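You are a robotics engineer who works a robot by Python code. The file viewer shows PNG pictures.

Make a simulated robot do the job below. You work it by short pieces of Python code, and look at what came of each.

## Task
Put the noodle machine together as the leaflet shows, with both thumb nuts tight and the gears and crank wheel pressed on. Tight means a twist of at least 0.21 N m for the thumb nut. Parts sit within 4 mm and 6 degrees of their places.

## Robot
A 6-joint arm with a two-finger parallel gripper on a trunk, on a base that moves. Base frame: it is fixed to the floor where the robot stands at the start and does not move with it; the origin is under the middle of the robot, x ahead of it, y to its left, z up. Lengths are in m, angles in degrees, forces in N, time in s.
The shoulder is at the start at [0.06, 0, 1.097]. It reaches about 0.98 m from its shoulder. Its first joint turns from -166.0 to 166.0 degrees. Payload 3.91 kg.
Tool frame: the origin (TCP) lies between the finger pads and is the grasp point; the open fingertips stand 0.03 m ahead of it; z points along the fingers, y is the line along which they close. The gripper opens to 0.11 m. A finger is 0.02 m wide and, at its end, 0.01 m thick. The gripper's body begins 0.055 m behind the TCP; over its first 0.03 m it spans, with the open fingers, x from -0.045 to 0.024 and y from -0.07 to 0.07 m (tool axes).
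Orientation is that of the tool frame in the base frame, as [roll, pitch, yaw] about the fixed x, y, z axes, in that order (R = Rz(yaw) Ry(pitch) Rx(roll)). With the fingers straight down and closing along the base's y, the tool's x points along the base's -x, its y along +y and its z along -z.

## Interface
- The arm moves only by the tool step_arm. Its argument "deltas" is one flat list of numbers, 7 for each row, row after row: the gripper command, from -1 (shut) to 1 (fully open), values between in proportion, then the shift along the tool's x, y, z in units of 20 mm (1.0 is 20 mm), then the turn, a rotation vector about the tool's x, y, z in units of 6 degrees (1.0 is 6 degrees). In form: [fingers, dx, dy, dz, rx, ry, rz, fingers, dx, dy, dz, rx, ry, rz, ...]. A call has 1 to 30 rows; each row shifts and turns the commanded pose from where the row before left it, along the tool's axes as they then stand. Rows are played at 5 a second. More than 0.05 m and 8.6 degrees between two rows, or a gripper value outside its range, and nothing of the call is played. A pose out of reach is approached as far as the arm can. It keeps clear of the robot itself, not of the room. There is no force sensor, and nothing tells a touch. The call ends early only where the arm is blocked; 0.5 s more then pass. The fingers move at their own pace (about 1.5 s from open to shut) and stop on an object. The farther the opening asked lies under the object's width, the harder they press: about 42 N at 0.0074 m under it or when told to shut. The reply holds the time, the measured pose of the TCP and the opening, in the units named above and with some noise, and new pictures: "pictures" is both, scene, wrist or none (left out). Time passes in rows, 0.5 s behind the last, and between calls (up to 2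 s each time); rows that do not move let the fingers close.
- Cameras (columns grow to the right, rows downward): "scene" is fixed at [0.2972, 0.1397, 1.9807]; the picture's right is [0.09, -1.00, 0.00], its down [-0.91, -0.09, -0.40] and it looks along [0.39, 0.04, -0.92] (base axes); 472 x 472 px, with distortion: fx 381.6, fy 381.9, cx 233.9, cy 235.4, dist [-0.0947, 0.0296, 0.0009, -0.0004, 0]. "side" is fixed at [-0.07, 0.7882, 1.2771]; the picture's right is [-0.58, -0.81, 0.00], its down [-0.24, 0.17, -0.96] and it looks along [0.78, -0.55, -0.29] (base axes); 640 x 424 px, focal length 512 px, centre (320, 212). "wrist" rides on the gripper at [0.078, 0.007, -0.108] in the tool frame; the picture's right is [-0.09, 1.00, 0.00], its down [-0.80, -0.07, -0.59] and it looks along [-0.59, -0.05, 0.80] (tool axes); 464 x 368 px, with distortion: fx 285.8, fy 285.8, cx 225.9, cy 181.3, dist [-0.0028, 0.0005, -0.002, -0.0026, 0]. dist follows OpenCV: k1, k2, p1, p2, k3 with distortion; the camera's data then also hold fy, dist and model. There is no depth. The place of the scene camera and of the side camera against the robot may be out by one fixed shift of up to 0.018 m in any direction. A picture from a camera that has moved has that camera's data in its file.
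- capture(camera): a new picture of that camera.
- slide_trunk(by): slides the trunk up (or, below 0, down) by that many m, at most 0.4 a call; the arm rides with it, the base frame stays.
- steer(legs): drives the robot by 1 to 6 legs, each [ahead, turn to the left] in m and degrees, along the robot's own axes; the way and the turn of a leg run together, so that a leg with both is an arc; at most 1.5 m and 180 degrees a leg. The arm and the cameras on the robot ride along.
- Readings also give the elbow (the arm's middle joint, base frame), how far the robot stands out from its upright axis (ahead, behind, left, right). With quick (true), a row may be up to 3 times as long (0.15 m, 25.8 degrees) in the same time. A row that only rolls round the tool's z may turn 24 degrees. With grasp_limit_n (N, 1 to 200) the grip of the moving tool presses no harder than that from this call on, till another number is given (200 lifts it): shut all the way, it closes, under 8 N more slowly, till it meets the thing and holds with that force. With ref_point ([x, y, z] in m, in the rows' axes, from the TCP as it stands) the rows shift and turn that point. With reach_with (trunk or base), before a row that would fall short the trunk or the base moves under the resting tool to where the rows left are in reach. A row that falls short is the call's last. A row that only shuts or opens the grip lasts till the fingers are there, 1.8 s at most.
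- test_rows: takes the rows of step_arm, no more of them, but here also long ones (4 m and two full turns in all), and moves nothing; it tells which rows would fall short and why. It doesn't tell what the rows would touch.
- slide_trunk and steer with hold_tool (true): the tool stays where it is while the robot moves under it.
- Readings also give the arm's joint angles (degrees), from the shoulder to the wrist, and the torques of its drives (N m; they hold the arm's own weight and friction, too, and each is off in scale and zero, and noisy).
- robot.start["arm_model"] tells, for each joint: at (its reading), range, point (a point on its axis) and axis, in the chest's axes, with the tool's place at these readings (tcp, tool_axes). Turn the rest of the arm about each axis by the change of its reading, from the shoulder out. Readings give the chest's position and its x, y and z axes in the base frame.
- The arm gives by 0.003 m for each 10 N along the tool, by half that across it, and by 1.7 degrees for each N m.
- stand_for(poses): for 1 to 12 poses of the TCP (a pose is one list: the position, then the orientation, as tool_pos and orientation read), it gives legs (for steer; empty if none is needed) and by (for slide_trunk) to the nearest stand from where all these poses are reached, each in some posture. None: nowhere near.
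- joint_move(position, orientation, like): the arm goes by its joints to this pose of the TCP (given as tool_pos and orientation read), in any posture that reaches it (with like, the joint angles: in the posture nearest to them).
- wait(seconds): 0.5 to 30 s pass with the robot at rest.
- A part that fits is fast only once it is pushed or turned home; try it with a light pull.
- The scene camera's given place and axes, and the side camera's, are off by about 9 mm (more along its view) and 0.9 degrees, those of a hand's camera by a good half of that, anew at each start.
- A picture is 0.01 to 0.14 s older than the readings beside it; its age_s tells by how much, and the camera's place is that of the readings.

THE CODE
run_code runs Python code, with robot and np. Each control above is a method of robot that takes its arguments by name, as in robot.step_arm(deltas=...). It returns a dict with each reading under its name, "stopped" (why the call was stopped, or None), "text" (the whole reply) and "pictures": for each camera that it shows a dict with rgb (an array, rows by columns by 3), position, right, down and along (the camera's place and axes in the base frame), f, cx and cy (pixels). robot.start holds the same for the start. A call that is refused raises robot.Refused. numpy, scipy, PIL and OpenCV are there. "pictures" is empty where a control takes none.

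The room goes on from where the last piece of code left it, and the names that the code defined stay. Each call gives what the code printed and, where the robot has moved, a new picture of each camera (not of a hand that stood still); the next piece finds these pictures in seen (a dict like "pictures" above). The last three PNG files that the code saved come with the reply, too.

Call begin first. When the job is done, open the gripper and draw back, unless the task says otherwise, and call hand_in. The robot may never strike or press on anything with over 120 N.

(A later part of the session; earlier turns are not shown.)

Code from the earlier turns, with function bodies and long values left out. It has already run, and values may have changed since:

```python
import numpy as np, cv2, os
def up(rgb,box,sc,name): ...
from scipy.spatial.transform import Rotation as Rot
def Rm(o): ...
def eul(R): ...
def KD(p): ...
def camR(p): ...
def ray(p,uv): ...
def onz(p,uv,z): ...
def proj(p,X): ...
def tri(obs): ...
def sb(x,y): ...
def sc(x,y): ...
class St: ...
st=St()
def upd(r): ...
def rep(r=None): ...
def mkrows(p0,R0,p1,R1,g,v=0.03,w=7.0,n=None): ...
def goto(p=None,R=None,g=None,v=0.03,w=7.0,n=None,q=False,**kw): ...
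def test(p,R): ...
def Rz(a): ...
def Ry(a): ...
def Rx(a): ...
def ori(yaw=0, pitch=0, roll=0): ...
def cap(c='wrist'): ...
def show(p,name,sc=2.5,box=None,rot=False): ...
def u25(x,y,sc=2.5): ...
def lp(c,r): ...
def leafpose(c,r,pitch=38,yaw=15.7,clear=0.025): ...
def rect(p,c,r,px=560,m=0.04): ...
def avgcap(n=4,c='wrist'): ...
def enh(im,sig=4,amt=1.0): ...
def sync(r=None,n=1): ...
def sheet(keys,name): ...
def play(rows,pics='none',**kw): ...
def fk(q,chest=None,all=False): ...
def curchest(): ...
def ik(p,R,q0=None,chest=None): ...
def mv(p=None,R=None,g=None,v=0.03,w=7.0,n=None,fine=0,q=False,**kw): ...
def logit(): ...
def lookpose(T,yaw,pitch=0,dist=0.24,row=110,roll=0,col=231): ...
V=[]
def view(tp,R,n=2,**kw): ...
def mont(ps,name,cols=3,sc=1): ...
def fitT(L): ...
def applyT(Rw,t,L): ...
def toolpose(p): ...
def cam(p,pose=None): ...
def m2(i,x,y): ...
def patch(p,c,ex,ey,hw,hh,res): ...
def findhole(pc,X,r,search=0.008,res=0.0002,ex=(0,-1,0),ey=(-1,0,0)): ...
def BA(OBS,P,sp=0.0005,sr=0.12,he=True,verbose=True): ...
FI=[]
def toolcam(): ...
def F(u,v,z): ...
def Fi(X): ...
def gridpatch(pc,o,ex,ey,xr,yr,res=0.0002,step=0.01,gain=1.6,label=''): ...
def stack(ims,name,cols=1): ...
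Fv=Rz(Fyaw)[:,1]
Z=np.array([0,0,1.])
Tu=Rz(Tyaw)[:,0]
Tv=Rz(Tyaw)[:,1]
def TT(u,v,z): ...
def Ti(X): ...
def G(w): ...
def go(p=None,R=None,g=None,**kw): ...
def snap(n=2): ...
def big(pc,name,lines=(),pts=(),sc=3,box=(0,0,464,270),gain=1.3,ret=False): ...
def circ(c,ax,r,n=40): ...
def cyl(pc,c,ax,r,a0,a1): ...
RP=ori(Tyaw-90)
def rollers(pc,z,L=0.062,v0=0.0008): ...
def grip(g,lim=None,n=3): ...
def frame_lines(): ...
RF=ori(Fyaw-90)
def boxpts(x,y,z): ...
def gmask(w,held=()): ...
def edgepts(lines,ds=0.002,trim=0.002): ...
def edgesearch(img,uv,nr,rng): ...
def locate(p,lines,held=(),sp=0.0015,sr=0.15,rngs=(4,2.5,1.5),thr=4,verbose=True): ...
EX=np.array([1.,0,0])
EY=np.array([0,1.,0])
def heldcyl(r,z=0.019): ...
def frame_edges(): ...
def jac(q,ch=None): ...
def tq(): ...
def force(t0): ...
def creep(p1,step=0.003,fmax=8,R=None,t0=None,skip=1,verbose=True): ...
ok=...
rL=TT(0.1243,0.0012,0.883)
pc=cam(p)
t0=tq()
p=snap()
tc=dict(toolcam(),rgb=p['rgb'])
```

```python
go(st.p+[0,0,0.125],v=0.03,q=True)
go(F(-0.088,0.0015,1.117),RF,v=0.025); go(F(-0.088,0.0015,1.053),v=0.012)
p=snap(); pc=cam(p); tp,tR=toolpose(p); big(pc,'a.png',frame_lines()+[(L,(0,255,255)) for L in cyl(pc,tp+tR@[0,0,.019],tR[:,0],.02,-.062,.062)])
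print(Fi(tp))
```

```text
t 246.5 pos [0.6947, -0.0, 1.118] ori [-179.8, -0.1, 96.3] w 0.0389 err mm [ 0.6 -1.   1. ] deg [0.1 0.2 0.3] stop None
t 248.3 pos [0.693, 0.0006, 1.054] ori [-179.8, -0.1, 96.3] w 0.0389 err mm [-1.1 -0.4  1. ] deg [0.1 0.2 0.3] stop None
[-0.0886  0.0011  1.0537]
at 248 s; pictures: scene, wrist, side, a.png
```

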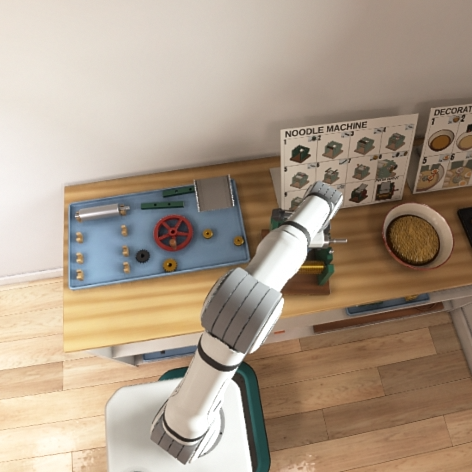

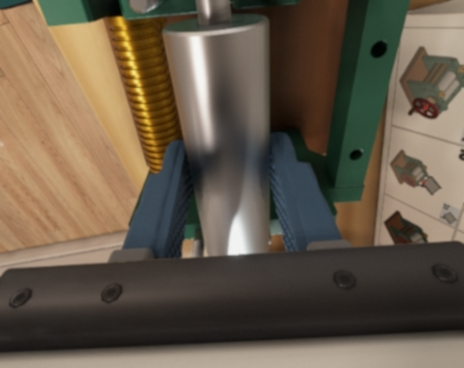

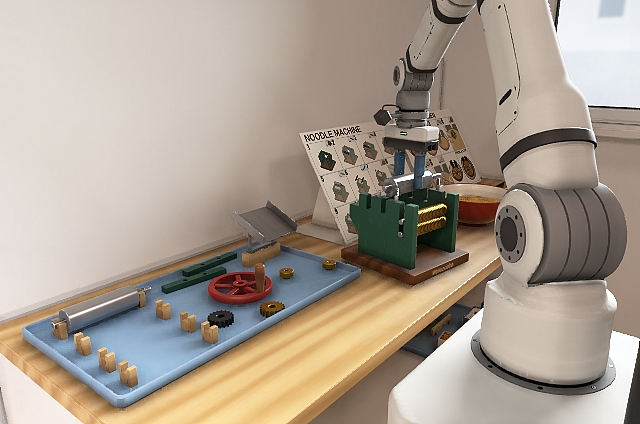

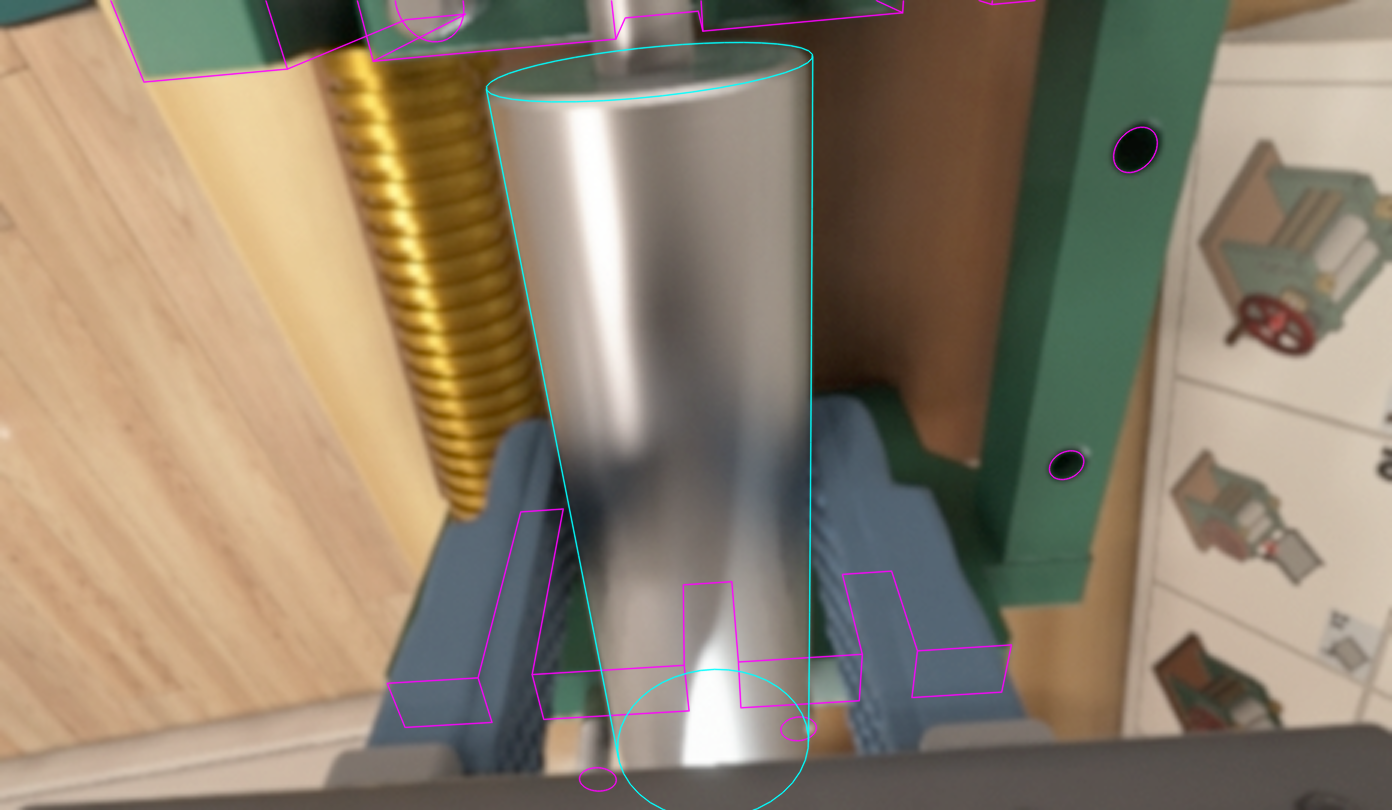

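```python
go(F(-0.0876,0.0015,1.051),n=1,q=True)
ok=creep(F(-0.0876,0.0015,1.009),0.003); t0=st.t0
if ok: ok=creep(F(-0.0876,0.0015,0.998),0.0013,t0=t0,fmax=9)
p=snap(); big(cam(p),'a.png',frame_lines(),sc=2)
```

```text
cmd [ -87.6    1.5 1048. ] meas-cmd [-1.8  0.8  0.8] F [0. 0. 0.] M [0. 0. 0.] w 0.0389
cmd [ -87.6    1.5 1045. ] meas-cmd [-1.8 -1.   1.9] F [ 0.1  1.  -0.2] M [-0.26  0.01 -0.03] w 0.0389
cmd [ -87.6    1.5 1042. ] meas-cmd [-1.6  0.2  1.9] F [-0.3 -0.1  0. ] M [-0.   -0.1  -0.01] w 0.0389
cmd [ -87.6    1.5 1039. ] meas-cmd [-0.4 -0.6  1.4] F [-0.   1.6 -0.5] M [-0.12  0.02 -0.  ] w 0.0389
cmd [ -87.6    1.5 1036. ] meas-cmd [-1.2 -0.1  2. ] F [-0.3 -0.4 -0.1] M [-0.01 -0.1   0.01] w 0.0389
cmd [ -87.6    1.5 1033. ] meas-cmd [-2.  -0.   2.1] F [0. 2. 0.] M [-0.21  0.03  0.01] w 0.0389
cmd [ -87.6    1.5 1030. ] meas-cmd [-1.6  0.3  2.1] F [ 0.1  2.6 -0.9] M [-0.02  0.03  0.05] w 0.0389
cmd [ -87.6    1.5 1027. ] meas-cmd [-0.6 -0.9  2.4] F [-0.8  2.9 -0.9] M [-0.34 -0.11  0.06] w 0.0389
cmd [ -87.6    1.5 1024. ] meas-cmd [-1.6 -0.7  2. ] F [-3.9  3.  -0.3] M [-0.15 -0.36  0.16] w 0.0389
cmd [ -87.6    1.5 1021. ] meas-cmd [-1.2  0.7  1.7] F [-1.5  0.5 -0.6] M [-0.1  -0.21  0.  ] w 0.0389
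cmd [ -87.6    1.5 1018. ] meas-cmd [-1.1 -0.6  0.9] F [-2.1  0.4 -0.1] M [-0.09 -0.18  0.02] w 0.0389
cmd [ -87.6    1.5 1015. ] meas-cmd [-1.2 -0.3  3.1] F [-4.   0.6 -0.8] M [-0.04 -0.52  0.14] w 0.0389
cmd [ -87.6    1.5 1012. ] meas-cmd [-1.1 -1.5  1.6] F [-4.5  0.4 -0.2] M [-0.15 -0.18  0.05] w 0.0389
cmd [ -87.6    1.5 1009. ] meas-cmd [-1.2 -1.3  1.3] F [-2.8  1.5 -0.2] M [-0.45 -0.29  0.11] w 0.0389
cmd [ -87.6    1.5 1007.8] meas-cmd [-1.2 -0.1  1.6] F [-2.2  1.6  0.3] M [-0.17 -0.12  0.13] w 0.0389
cmd [ -87.6    1.5 1006.6] meas-cmd [-0.7 -0.8  1. ] F [-3.6  4.  -0. ] M [-0.41 -0.33  0.17] w 0.0389
cmd [ -87.6    1.5 1005.3] meas-cmd [-1.  1.  2.] F [-2.6  3.3 -0.6] M [-0.04 -0.21  0.13] w 0.0389
cmd [ -87.6    1.5 1004.1] meas-cmd [-0.9 -0.3  1. ] F [-2.1  2.3  1.3] M [-0.4  -0.43  0.03] w 0.0389
cmd [ -87.6    1.5 1002.9] meas-cmd [-1.1 -0.   1.9] F [-1.6  0.3 -3.5] M [-0.04 -0.22 -0.07] w 0.0389
cmd [ -87.6    1.5 1001.7] meas-cmd [-1.3 -0.   3.1] F [-2.1  1.2 -7. ] M [ 0.1  -0.32  0.05] w 0.0389
cmd [ -87.6    1.5 1000.4] meas-cmd [-1.3 -0.   4.4] F [-3.  -0.3 -9.9] M [ 0.07 -0.33 -0.  ] w 0.0389
contact
at 259 s; pictures: scene, wrist, side, a.png
```

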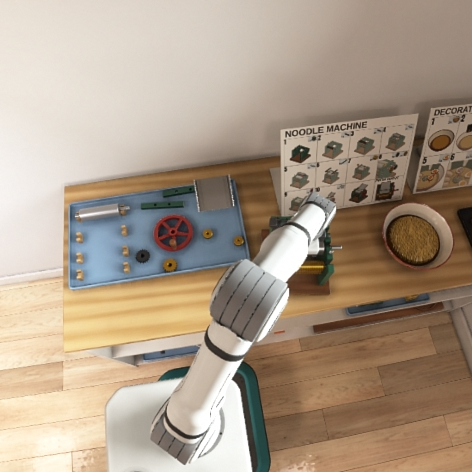

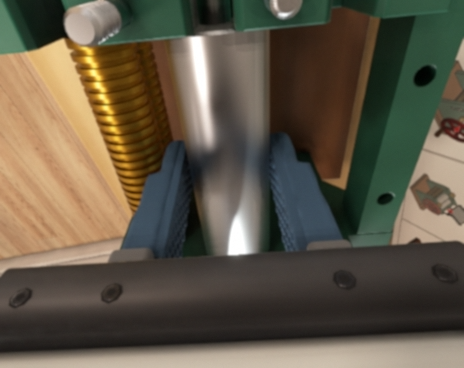

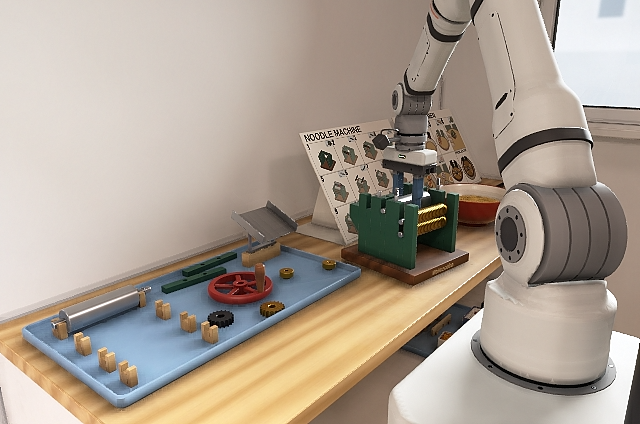

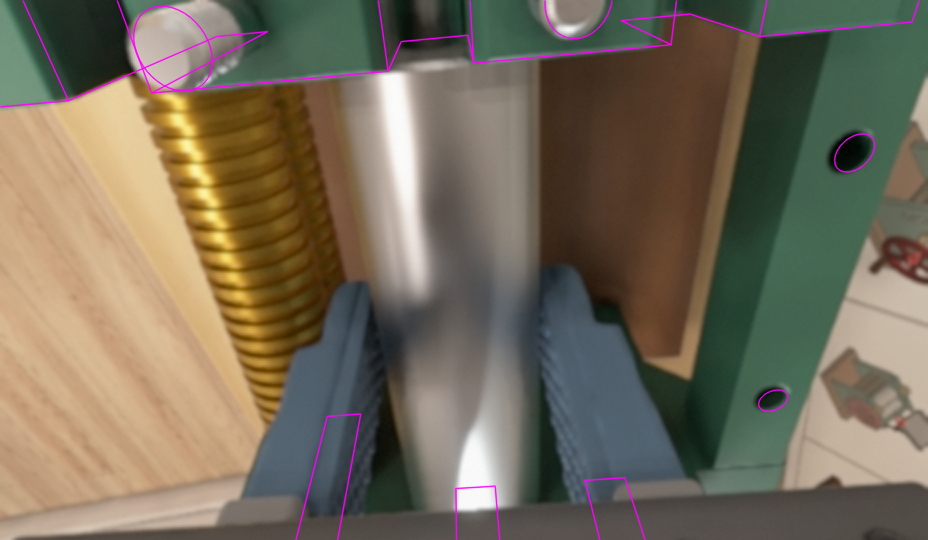

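```python
go(F(-0.0876,0.0015,1.0025),n=1,q=True)
grip(G(0.046))
go(F(-0.0876,0.0015,1.045),v=0.010,q=True); go(F(-0.0876,0.0015,1.11),v=0.03,q=True)
p=snap(); pc=cam(p); big(pc,'a.png',frame_lines()+cyl(pc,F(-.088,0,.9855),Fv,.02,-.062,.062)+cyl(pc,F(-.088,0,.9855),Fv,.005,-.115,-.08),sc=3)
tc=dict(toolcam(),rgb=FI[4]['rgb'])
stack([gridpatch(tc,[0.0095,0,0],EY,Z,(-0.03,0.03),(0.04,-0.06),res=0.00012,step=0.005,gain=1.0)],'b.png')
```

```text
t 261.0 pos [0.6926, 0.0008, 1.0042] ori [-179.9, 0.0, 96.1] w 0.046 err mm [-1.9 -0.2  1.7] deg [-0.   0.1  0.1] stop None
at 263 s; pictures: scene, wrist, side, a.png, b.png
```

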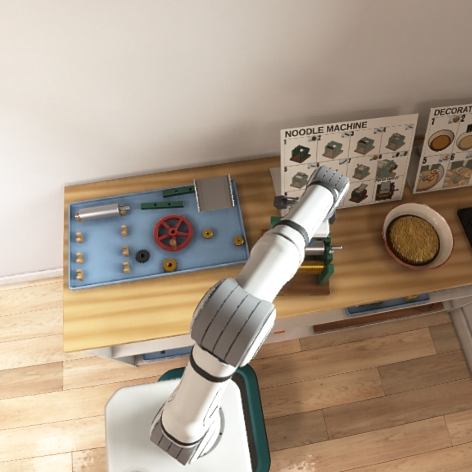

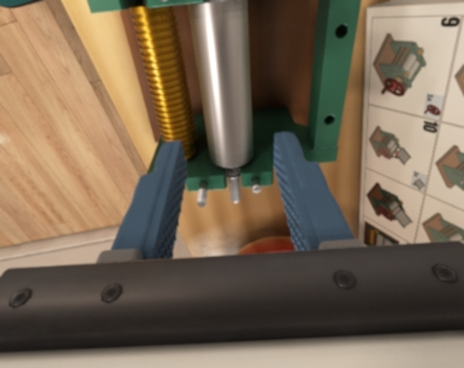

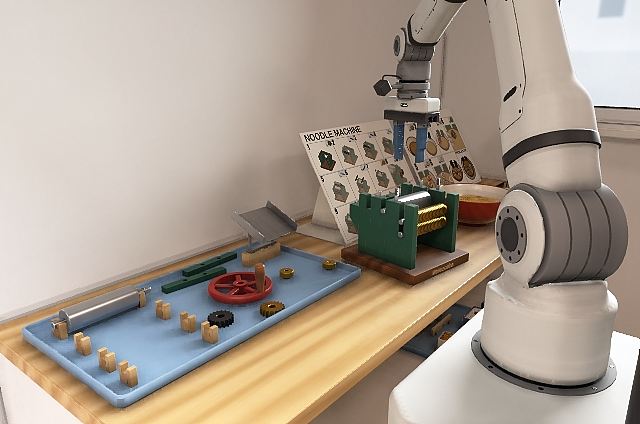

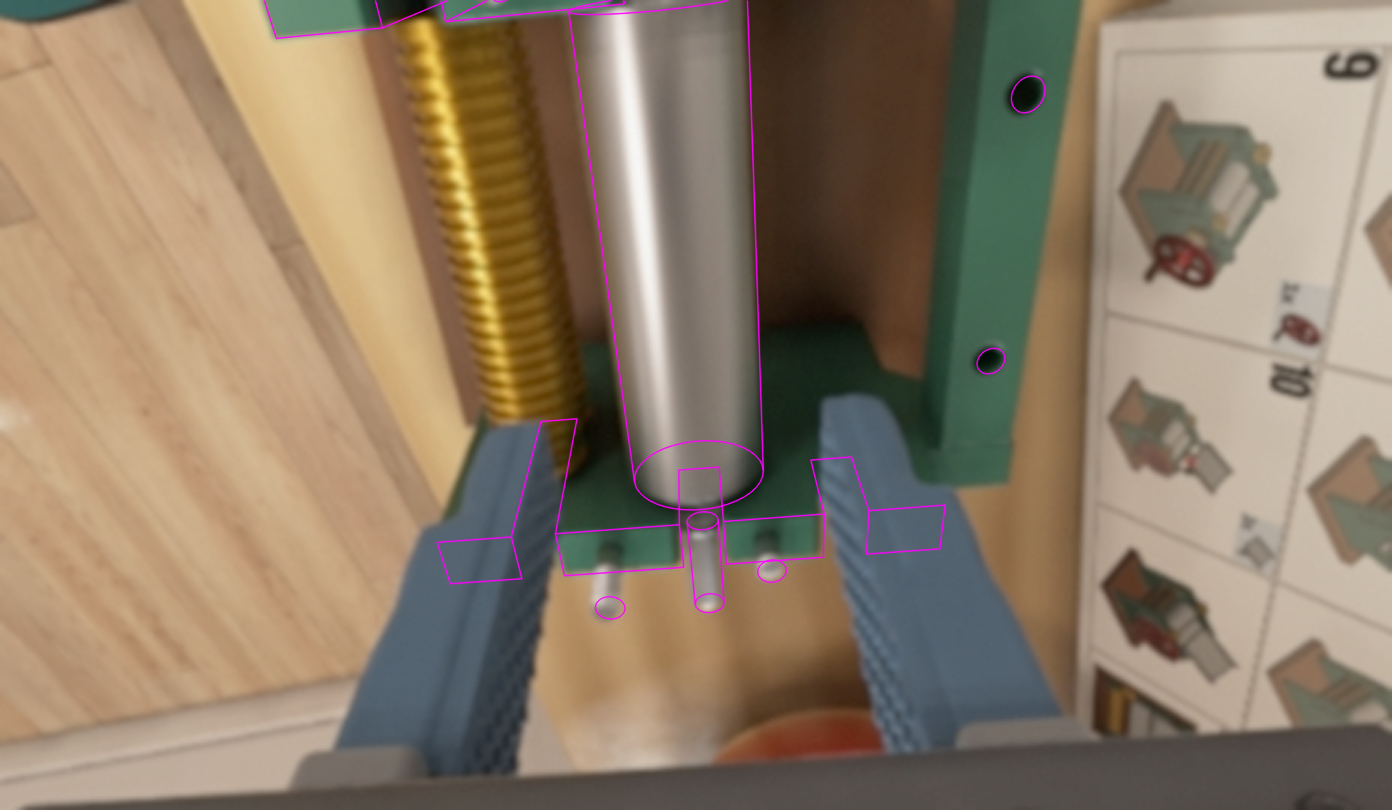

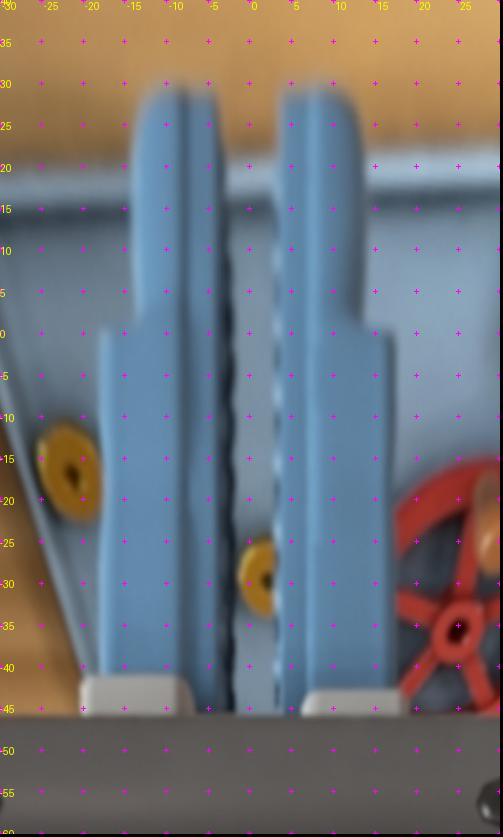

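```python
rS=TT(0.1987,0.0012,0.883)
go(rS+[0,0,0.22],RP,G(0.056),q=True); go(rS+[0,0,0.058],v=0.025)
p=snap(); pc=cam(p); big(pc,'a.png',cyl(pc,rS,Tv,0.02,-0.062,0.062)+cyl(pc,rS,Tv,0.005,-0.094,-0.08),sc=2.5)
RT=Rot.from_rotvec(Fv*np.radians(33)).as_matrix()@RF; print(RT[:,2], ik(F(-.046,0,.99)-RT[:,2]*0.023,RT,[40,40,0,70,0,70,50]))
```

```text
t 270.2 pos [0.7891, 0.6316, 0.9435] ori [-179.8, 0.2, 105.2] w 0.056 err mm [-2.7 -0.6  2.5] deg [-0.2  0.1 -0.1] stop None
[-0.5417 -0.0569 -0.8387] (array([ 34.2388,  51.3108,   0.    ,  66.2053, -13.609 ,  92.7614,  67.4593]), np.float64(1.4477621029410454e-13))
at 270 s; pictures: scene, wrist, side, a.png
```

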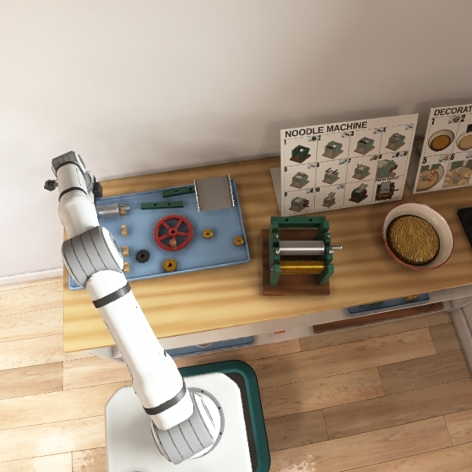

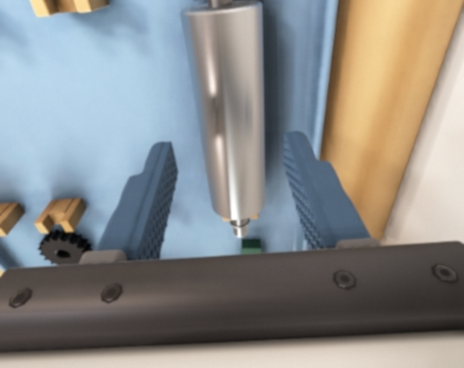

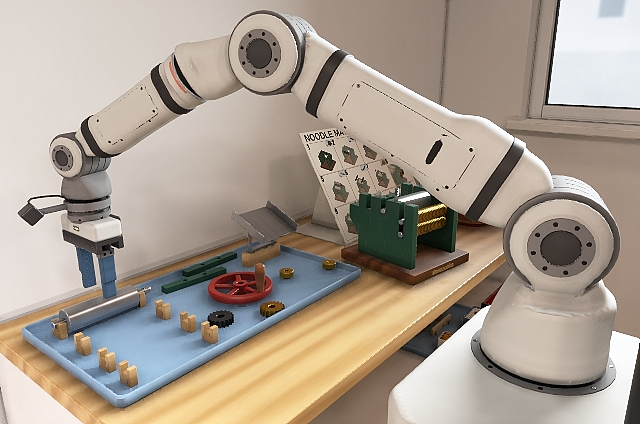

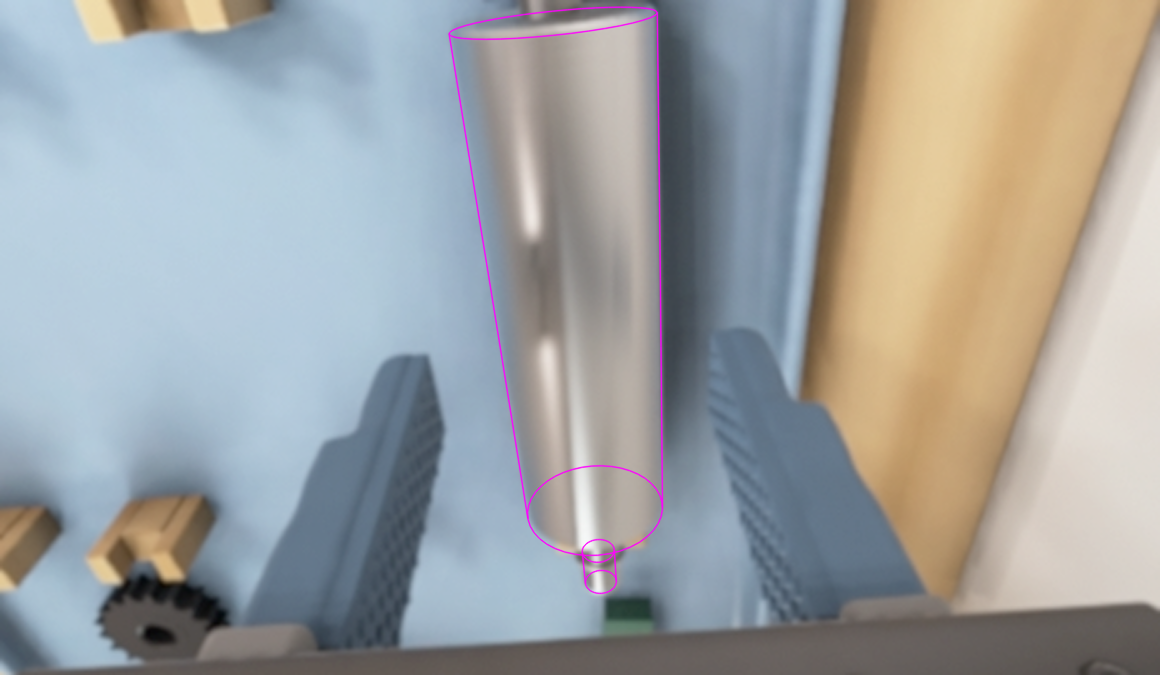

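```python
go(rS+Tu*0.0012+[0,0,0.0213],v=0.008); grip(-1)
go(st.p+[0,0,0.025],v=0.005)
p=snap(); tc=dict(toolcam(),rgb=p['rgb']); big(tc,'a.png',cyl(tc,[0,0,0.023],EX,0.02,-0.062,0.062),sc=2.5)
```

```text
t 271.7 pos [0.7912, 0.6324, 0.9077] ori [-179.8, 0.2, 105.2] w 0.056 err mm [-1.8 -0.1  3.4] deg [-0.2  0.1 -0.1] stop None
t 272.8 pos [0.7908, 0.631, 0.9059] ori [-179.7, 0.2, 105.2] w 0.0393 err mm [-2.2 -1.5  1.6] deg [-0.3  0.2 -0.1] stop None
t 274.8 pos [0.7919, 0.6323, 0.9321] ori [-179.7, 0.2, 105.2] w 0.0393 err mm [-1.1 -0.2  2.8] deg [-0.3  0.2 -0.1] stop None
at 275 s; pictures: scene, wrist, side, a.png
```

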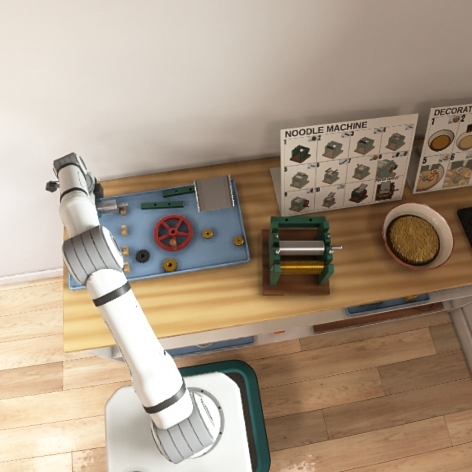

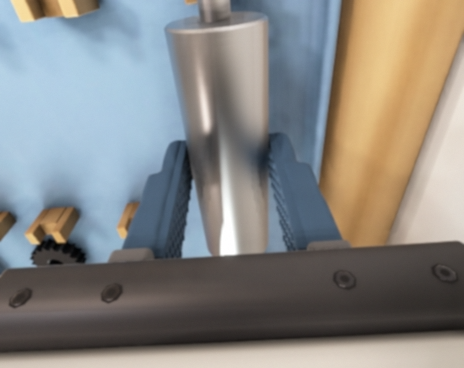

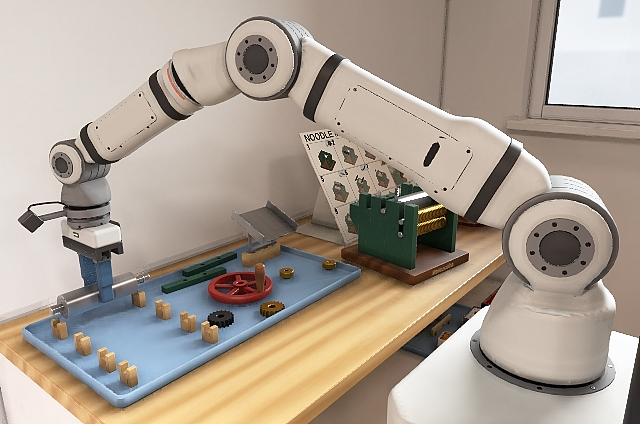

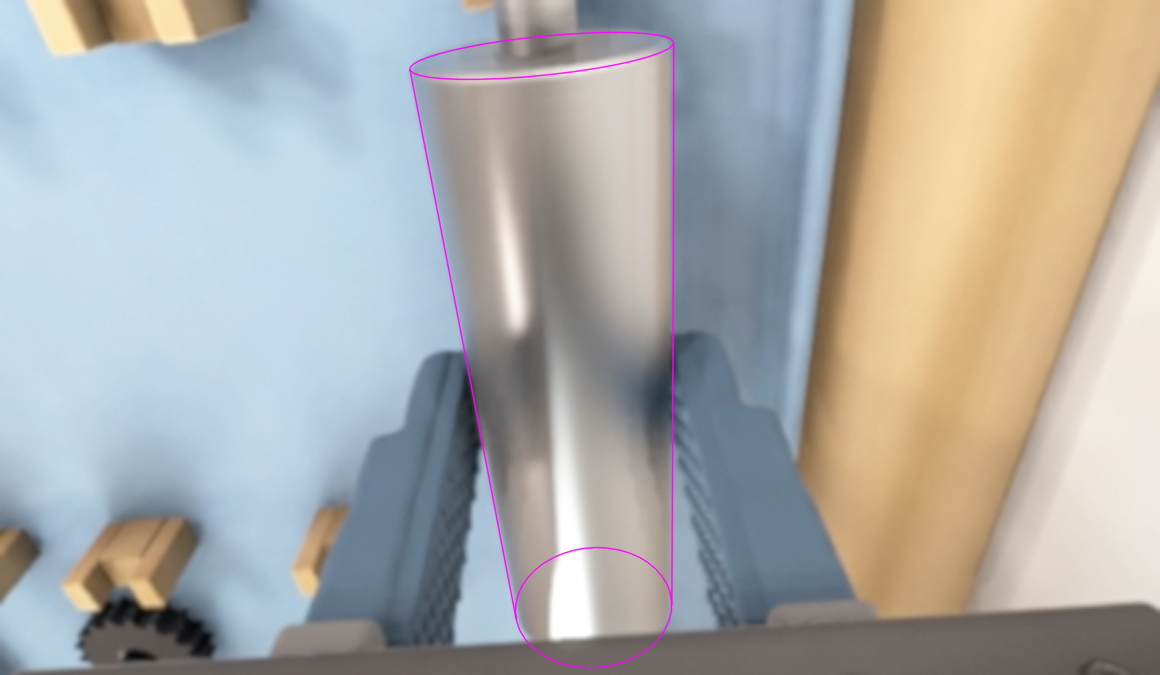

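```python
go(st.p+[-0.03,0,0.19],v=0.02,q=True)
go(F(-0.046,0.0012,1.10)+[0,0,0.023],RF,v=0.022)
eS=0.0233
def axS(u,v,z): return F(u,v,z)-RT[:,2]*eS
go(axS(-0.0455,0.0012,1.09),RT,w=4)
go(axS(-0.0455,0.0012,1.034),v=0.010)
p=snap(); pc=cam(p); tp,tR=toolpose(p); big(pc,'a.png',frame_lines()+[(L,(0,255,255)) for L in cyl(pc,tp+tR@[0,0,eS],tR[:,0],.02,-.062,.062)])
print(Fi(tp+tR@[0,0,eS]))
```

```text
t 284.2 pos [0.7336, 0.0041, 1.124] ori [-179.9, -0.1, 96.0] w 0.0393 err mm [-2.3 -1.   1. ] deg [0.1 0.1 0. ] stop None
t 287.4 pos [0.7478, 0.0051, 1.111] ori [-147.0, -0.1, 95.8] w 0.0393 err mm [-1.2 -1.4  1.5] deg [ 0.1  0.  -0.2] stop None
t 289.1 pos [0.7471, 0.0062, 1.0561] ori [-147.0, 0.0, 95.8] w 0.0393 err mm [-1.9 -0.3  2.6] deg [-0.   0.  -0.2] stop None
[-0.0466  0.001   1.0351]
at 289 s; pictures: scene, wrist, side, a.png
```

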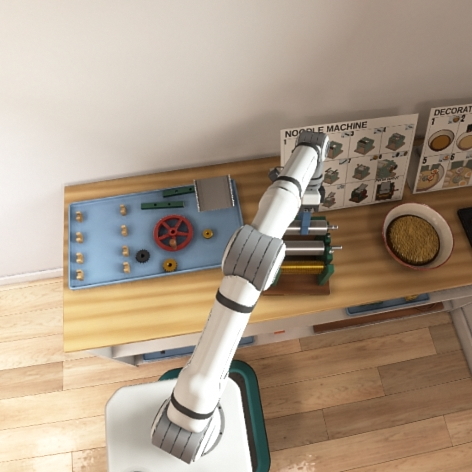

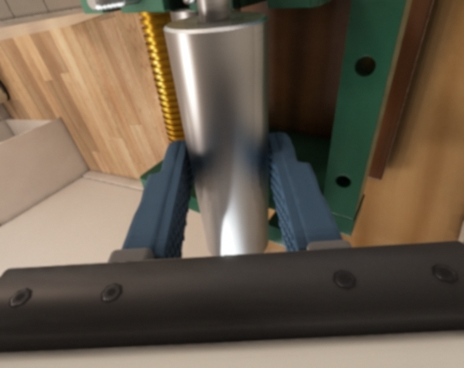

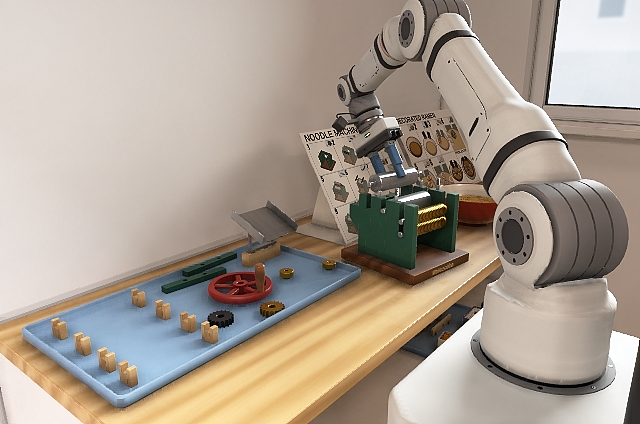

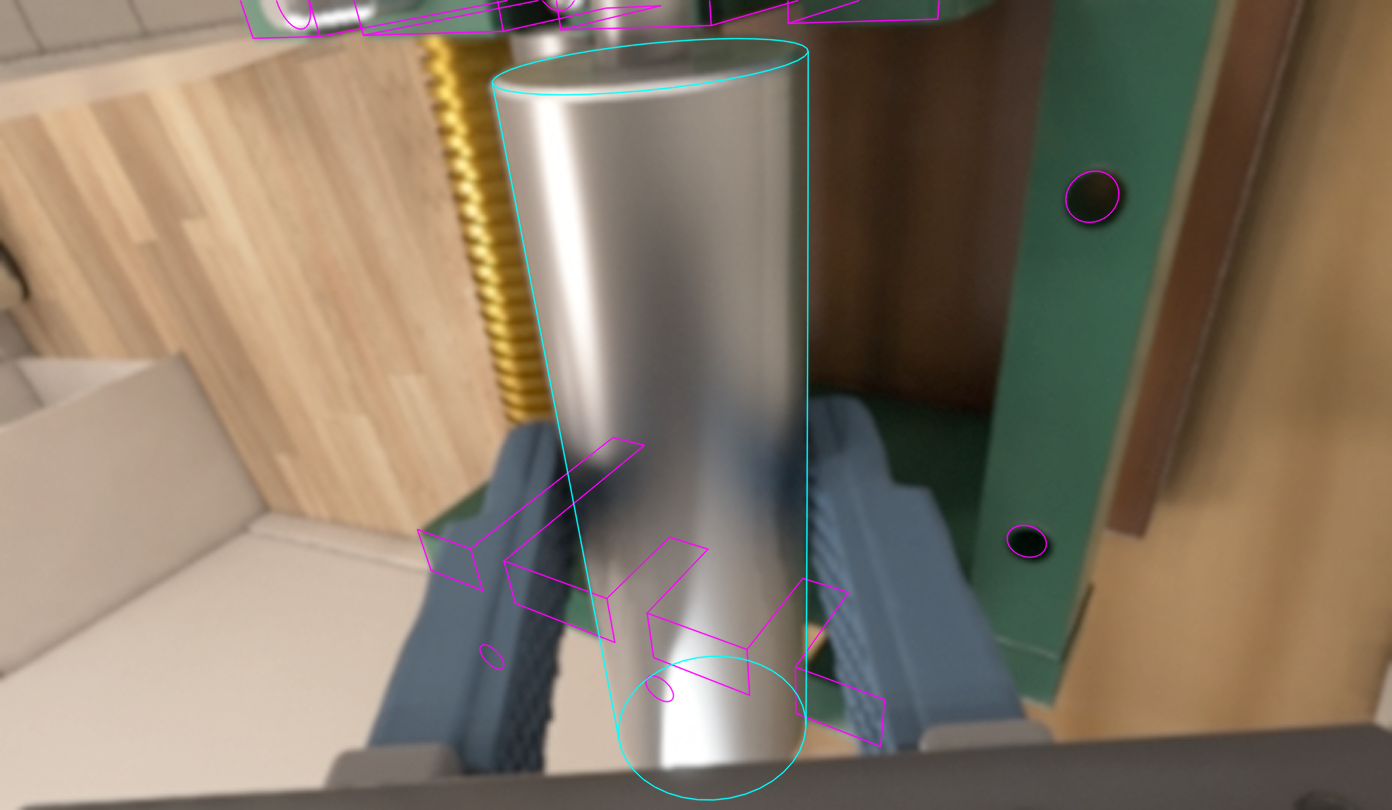

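```python
go(axS(-0.0446,0.0005,1.032),n=1,q=True)
ok=creep(axS(-0.0446,0.0005,0.996),0.003); t0=st.t0
if ok: ok=creep(axS(-0.0446,0.0005,0.981),0.0015,t0=t0,fmax=4.5)
p=snap(); pc=cam(p); tp,tR=toolpose(p); big(pc,'a.png',frame_lines()+[(L,(0,255,255)) for L in cyl(pc,tp+tR@[0,0,eS],tR[:,0],.02,-.062,.062)],sc=2.5)
print(Fi(tp+tR@[0,0,eS]))
```

```text
cmd [ -31.9    0.5 1048.5] meas-cmd [-2.5 -0.   1. ] F [0. 0. 0.] M [0. 0. 0.] w 0.0393
cmd [ -31.9    0.5 1045.5] meas-cmd [-2.8  0.3  2.3] F [-0.4 -0.9 -1.1] M [ 0.11 -0.01 -0.03] w 0.0393
cmd [ -31.9    0.5 1042.5] meas-cmd [-2.   0.5  0.8] F [-0.1 -0.  -0.8] M [-0.02  0.02 -0.02] w 0.0393
cmd [ -31.9    0.5 1039.5] meas-cmd [-1.9 -0.7  2.9] F [ 0.3 -1.  -0.8] M [ 0.12  0.03 -0.1 ] w 0.0393
cmd [ -31.9    0.5 1036.5] meas-cmd [-1.2  0.4  2.7] F [ 0.4 -0.9 -1.5] M [ 0.11  0.18 -0.06] w 0.0393
cmd [ -31.9    0.5 1033.5] meas-cmd [-1.  -0.9  1.2] F [-1.4 -0.2 -0.1] M [ 0.02 -0.17 -0.06] w 0.0393
cmd [ -31.9    0.5 1030.5] meas-cmd [-2.   0.5  1.1] F [-0.7  0.3 -1.4] M [-0.08 -0.05 -0.  ] w 0.0393
cmd [ -31.9    0.5 1027.5] meas-cmd [-1.1 -1.1  3.6] F [-0.9 -0.7 -0.5] M [ 0.19 -0.06 -0.13] w 0.0393
cmd [ -31.9    0.5 1024.5] meas-cmd [-0.9  0.5  2.3] F [-2.5 -0.1 -0.4] M [ 0.17 -0.04 -0.1 ] w 0.0393
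cmd [ -31.9    0.5 1021.5] meas-cmd [-0.7 -2.1  1.8] F [-4.2 -0.1 -1.5] M [-0.14 -0.22  0.03] w 0.0393
cmd [ -31.9    0.5 1018.5] meas-cmd [-0.7 -1.6  2.3] F [-1.1 -0.6 -0.3] M [ 0.18 -0.1  -0.17] w 0.0393
cmd [ -31.9    0.5 1015.5] meas-cmd [-0.3 -1.1  3.8] F [-4.   1.9 -0.8] M [-0.09 -0.23 -0.05] w 0.0393
cmd [ -31.9    0.5 1014. ] meas-cmd [-1.3  1.4  1.9] F [-3.   0.5 -1.5] M [ 0.04 -0.08 -0.13] w 0.0393
cmd [ -31.9    0.5 1012.5] meas-cmd [-1.5 -0.9  2.1] F [-3.8  0.2 -0.7] M [ 0.05 -0.33 -0.09] w 0.0393
cmd [ -31.9    0.5 1011. ] meas-cmd [-1.4 -0.9  2.1] F [-3.3 -0.3 -1.4] M [ 0.07 -0.15 -0.13] w 0.0393
cmd [ -31.9    0.5 1009.5] meas-cmd [-1.5 -0.5  2.9] F [-3.3 -0.3 -1.2] M [ 0.02 -0.22 -0.07] w 0.0393
cmd [ -31.9    0.5 1008. ] meas-cmd [-1.5 -0.6  2.6] F [-4.8  0.3 -1.1] M [-0.14 -0.35  0.12] w 0.0393
cmd [ -31.9    0.5 1006.5] meas-cmd [-0.9 -0.6  4.5] F [-3.   0.1 -1.3] M [ 0.01 -0.18 -0.13] w 0.0393
cmd [ -31.9    0.5 1005. ] meas-cmd [-1.4 -0.6  2.2] F [-2.9  0.5 -0.9] M [ 0.04 -0.02 -0.09] w 0.0393
cmd [ -31.9    0.5 1003.5] meas-cmd [-1.4 -0.6  3.5] F [-3.5 -0.8 -3.6] M [ 0.04 -0.01  0.01] w 0.0393
cmd [ -31.9    0.5 1002. ] meas-cmd [-1.8 -0.2  4.5] F [-5.6  0.1 -8.1] M [-0.07 -0.07 -0.01] w 0.0393
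contact
[-0.0455  0.0003  0.9854]
at 301 s; pictures: scene, wrist, side, a.png
```

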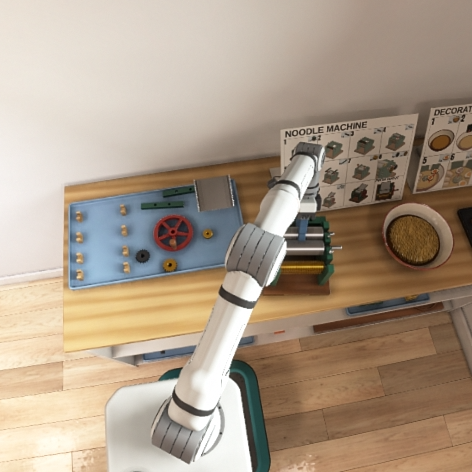

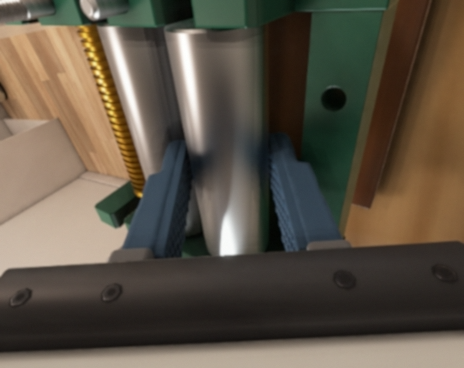

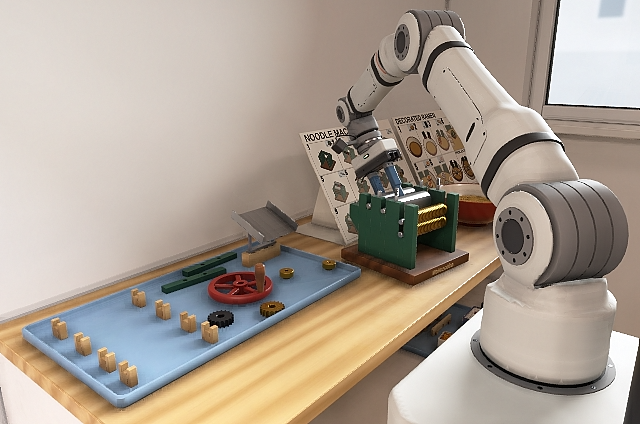

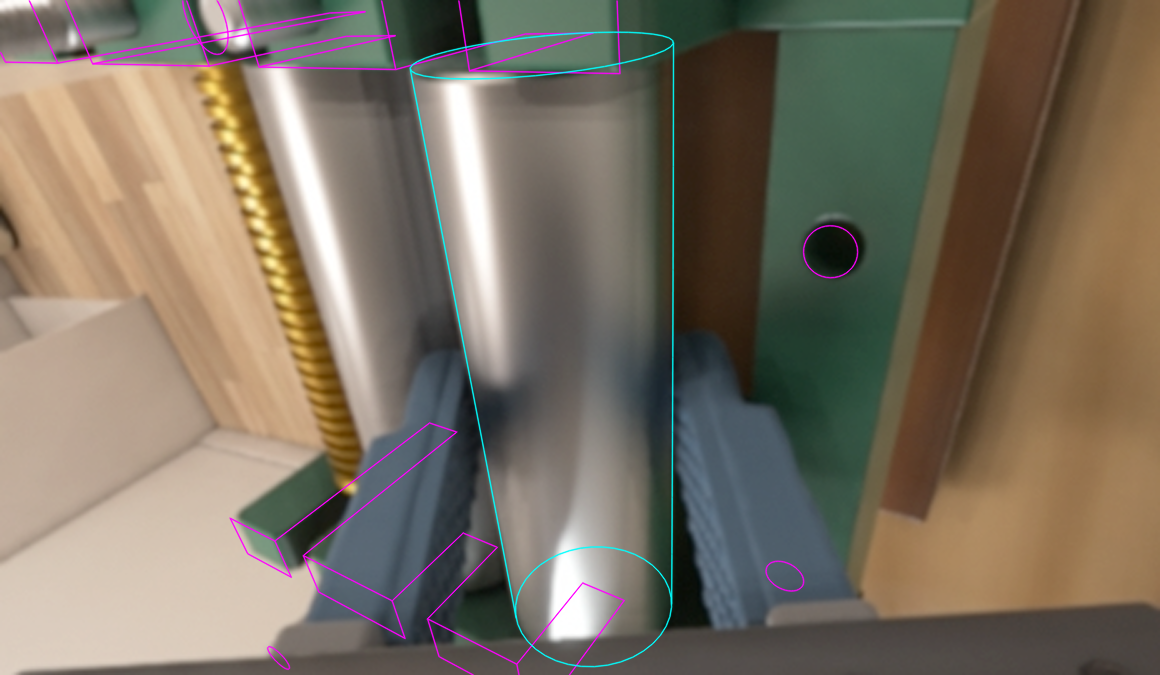

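```python
go(st.p+[0,0,0.0015],n=1,q=True)
grip(G(0.044))
go(st.p-RT[:,2]*0.02,v=0.005); go(st.p-RT[:,2]*0.03+[0,0,0.03],v=0.015,q=True)
def roll_lines(pc):
    o=[]
    for u,z,r,a in[(-.137,.9455,.0137,None),(-.137,.9728,.0137,None),(-.088,.9855,.02,-.115),(-.046,.9855,.02,-.094)]:
        o+=cyl(pc,F(u,0,z),Fv,r,-.062,.062)+[circ(F(u,.082,z),Fv,.006)]
        o+=cyl(pc,F(u,0,z),Fv,.005,a,-.083) if a else [circ(F(u,-.082,z),Fv,.006)]
    return o
tp,R=lookpose(F(-.08,0.06,.98),-84,15,0.27); go(tp,R,1.0); p=snap(); pc=cam(p); a=big(pc,'',roll_lines(pc),sc=2.6,ret=True)
tp,R=lookpose(F(-.08,-0.02,.99),6,-20,0.27); go(tp,R,1.0); p=snap(); pc=cam(p); b=big(pc,'',roll_lines(pc),sc=2.6,ret=True)
stack([a,b],'a.png')
```

```text
t 302.3 pos [0.748, 0.0045, 1.0094] ori [-147.1, 0.0, 96.0] w 0.0441 err mm [-2.  -1.4  5.9] deg [ 0.  -0.1 -0. ] stop None
t 303.6 pos [0.7571, 0.0062, 1.0216] ori [-147.1, 0.0, 96.0] w 0.0441 err mm [-3.7 -0.8  1.3] deg [ 0.  -0.1 -0. ] stop None
t 307.1 pos [0.6859, 0.1222, 1.1188] ori [-180.0, 14.9, 96.3] w 0.1099 err mm [-1.8 -1.   2.6] deg [0.1 0.  0.3] stop None
t 310.4 pos [0.7295, -0.0203, 1.142] ori [179.8, -19.9, -173.9] w 0.1099 err mm [-0.8 -1.9  3.9] deg [ 0.2 -0.1  0. ] stop None
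at 310 s; pictures: scene, wrist, side, a.png
```

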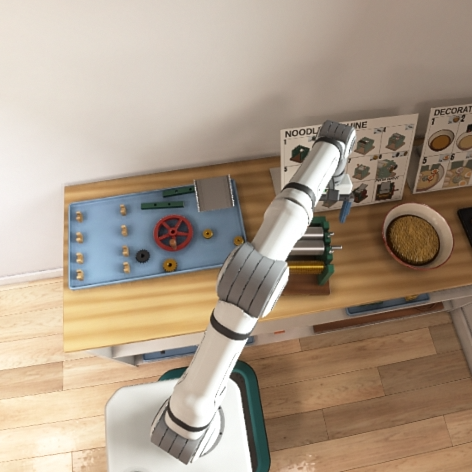

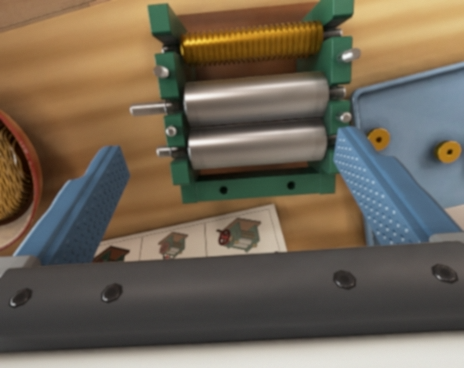

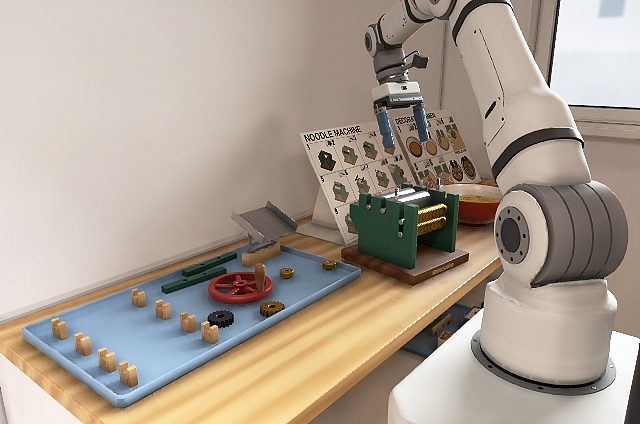

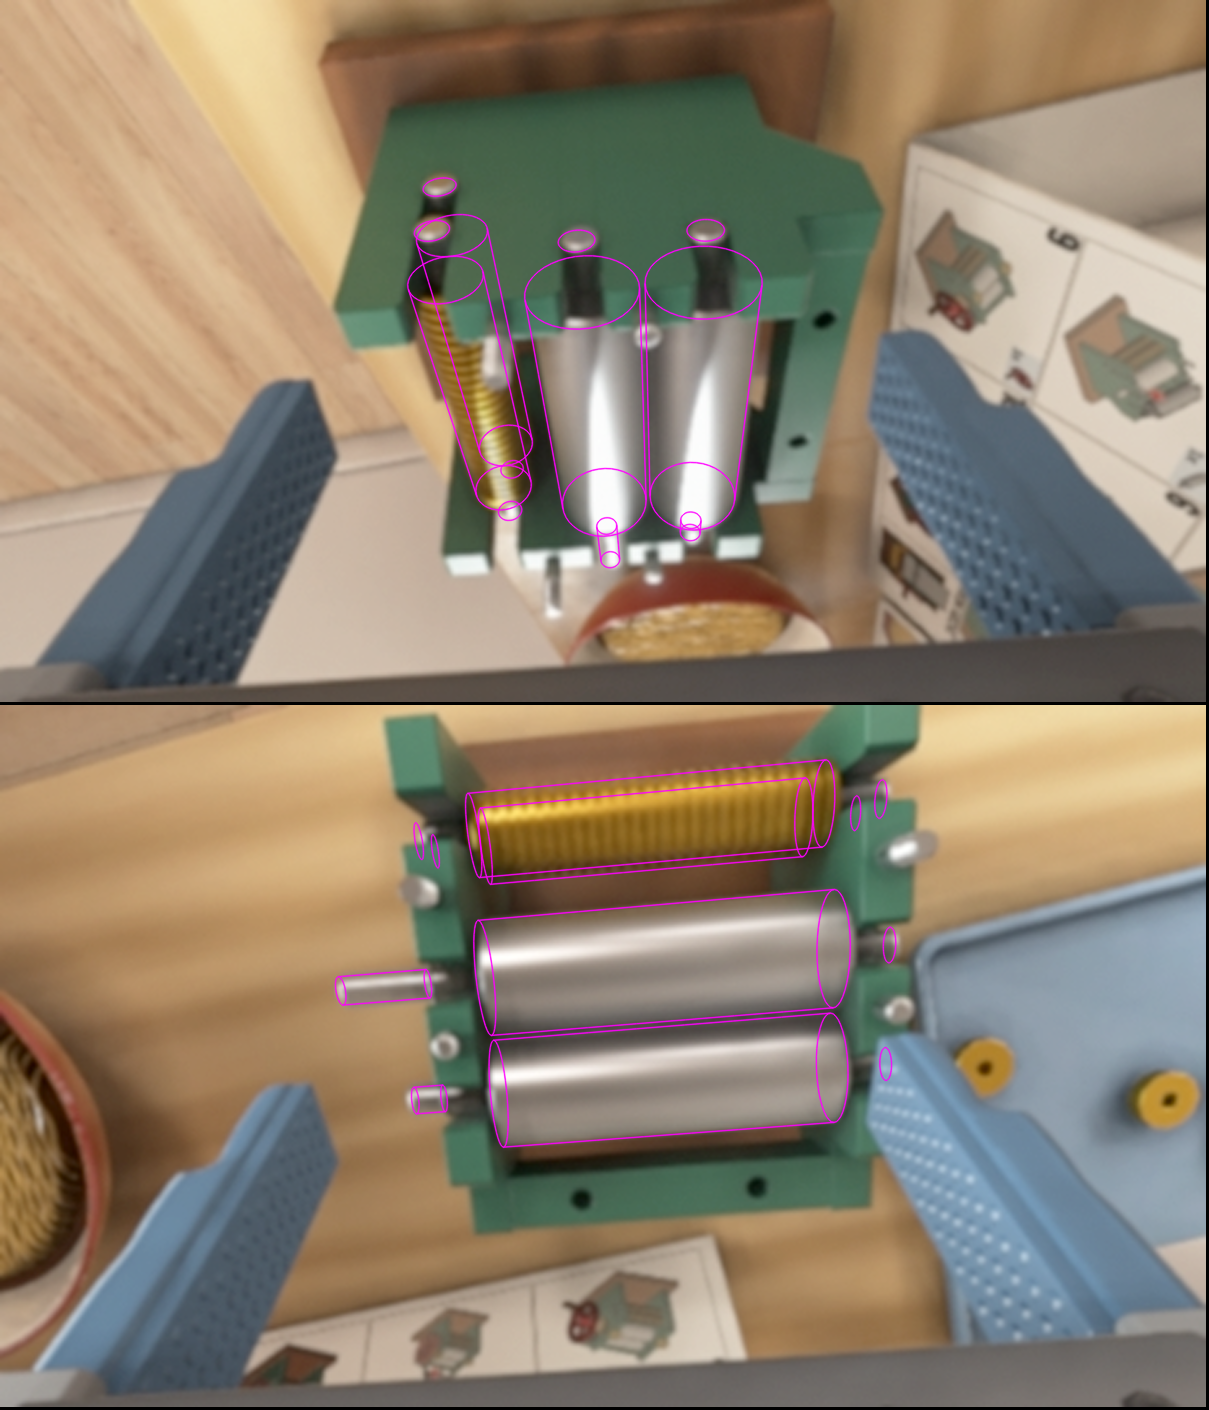

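```python
go([0.72,0.2,1.15],ori(14,0))
nC=len(V)
for T,yaw,pitch,dist in [([0.85,0.40,0.87],14,0,0.29),([0.85,0.42,0.87],-76,0,0.28),([0.87,0.33,0.90],-76,20,0.28),([0.87,0.27,0.92],-76,-5,0.27),([0.87,0.27,0.92],14,25,0.30),([0.87,0.27,0.92],14,0,0.28),([0.87,0.29,0.92],104,10,0.29)]:
    tp,R=lookpose(T,yaw,pitch,dist); q,e=ik(tp,R); print(yaw,tp,round(e,2),q[3])
    if e<0.1 and (tp[2]>1.03 or (tp[2]>0.99 and tp[1]>0.39)) and q[3]>15:
        if len(V)>nC and abs(tp[1]-st.p[1])>0.05 and tp[2]<1.04: go(np.r_[tp[:2],1.05],R,q=True)
        view(tp,R)
mont(V[nC:],'b.png',cols=2,sc=1.5)
```

```text
t 312.4 pos [0.7187, 0.2017, 1.1516] ori [-179.9, -0.1, -166.1] w 0.1099 err mm [-1.3  1.7  1.6] deg [-0.1  0.1 -0.1] stop None
14 [0.8173 0.3904 1.0365] 0.0 81.51489722515252
t 314.6 pos [0.8162, 0.3922, 1.0399] ori [-180.0, -0.2, -166.1] w 0.1099 err mm [-1.1  1.8  3.4] deg [-0.   0.2 -0.1] stop None
-76 [0.8413 0.4489 1.0273] 0.0 71.62685752586425
t 318.2 pos [0.8394, 0.4467, 1.0308] ori [-179.9, -0.1, 103.9] w 0.1099 err mm [-1.9 -2.2  3.5] deg [ 0.1  0.1 -0.1] stop None
-76 [0.8487 0.4093 1.0375] 0.0 71.52658894633619
t 319.3 pos [0.8472, 0.4079, 1.0401] ori [179.7, 19.8, 103.8] w 0.1099 err mm [-1.5 -1.4  2.6] deg [ 0.3 -0.2 -0.1] stop None
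-76 [0.8652 0.2825 1.0698] 0.0 69.84874868670103
t 320.7 pos [0.8644, 0.2805, 1.0733] ori [179.6, -5.2, 104.2] w 0.1099 err mm [-0.8 -2.   3.5] deg [ 0.3 -0.3  0.2] stop None
14 [0.7649 0.2425 1.0633] 0.0 113.23918667162678
t 323.8 pos [0.7642, 0.2408, 1.0661] ori [179.9, 24.8, -166.1] w 0.1099 err mm [-0.7 -1.7  2.8] deg [ 0.   0.2 -0.1] stop None
14 [0.8411 0.2613 1.0773] 0.0 77.04292377562638
t 325.1 pos [0.8396, 0.2605, 1.078] ori [-180.0, -0.3, -166.1] w 0.1099 err mm [-1.5 -0.8  0.7] deg [-0.1  0.3 -0.1] stop None
104 [0.8865 0.2298 1.0781] 0.0 60.706817218861865
t 328.1 pos [0.8844, 0.2282, 1.0808] ori [-180.0, 10.0, -75.9] w 0.1099 err mm [-2.1 -1.6  2.7] deg [ 0.  -0.   0.1] stop None
at 328 s; pictures: scene, wrist, side, b.png
```

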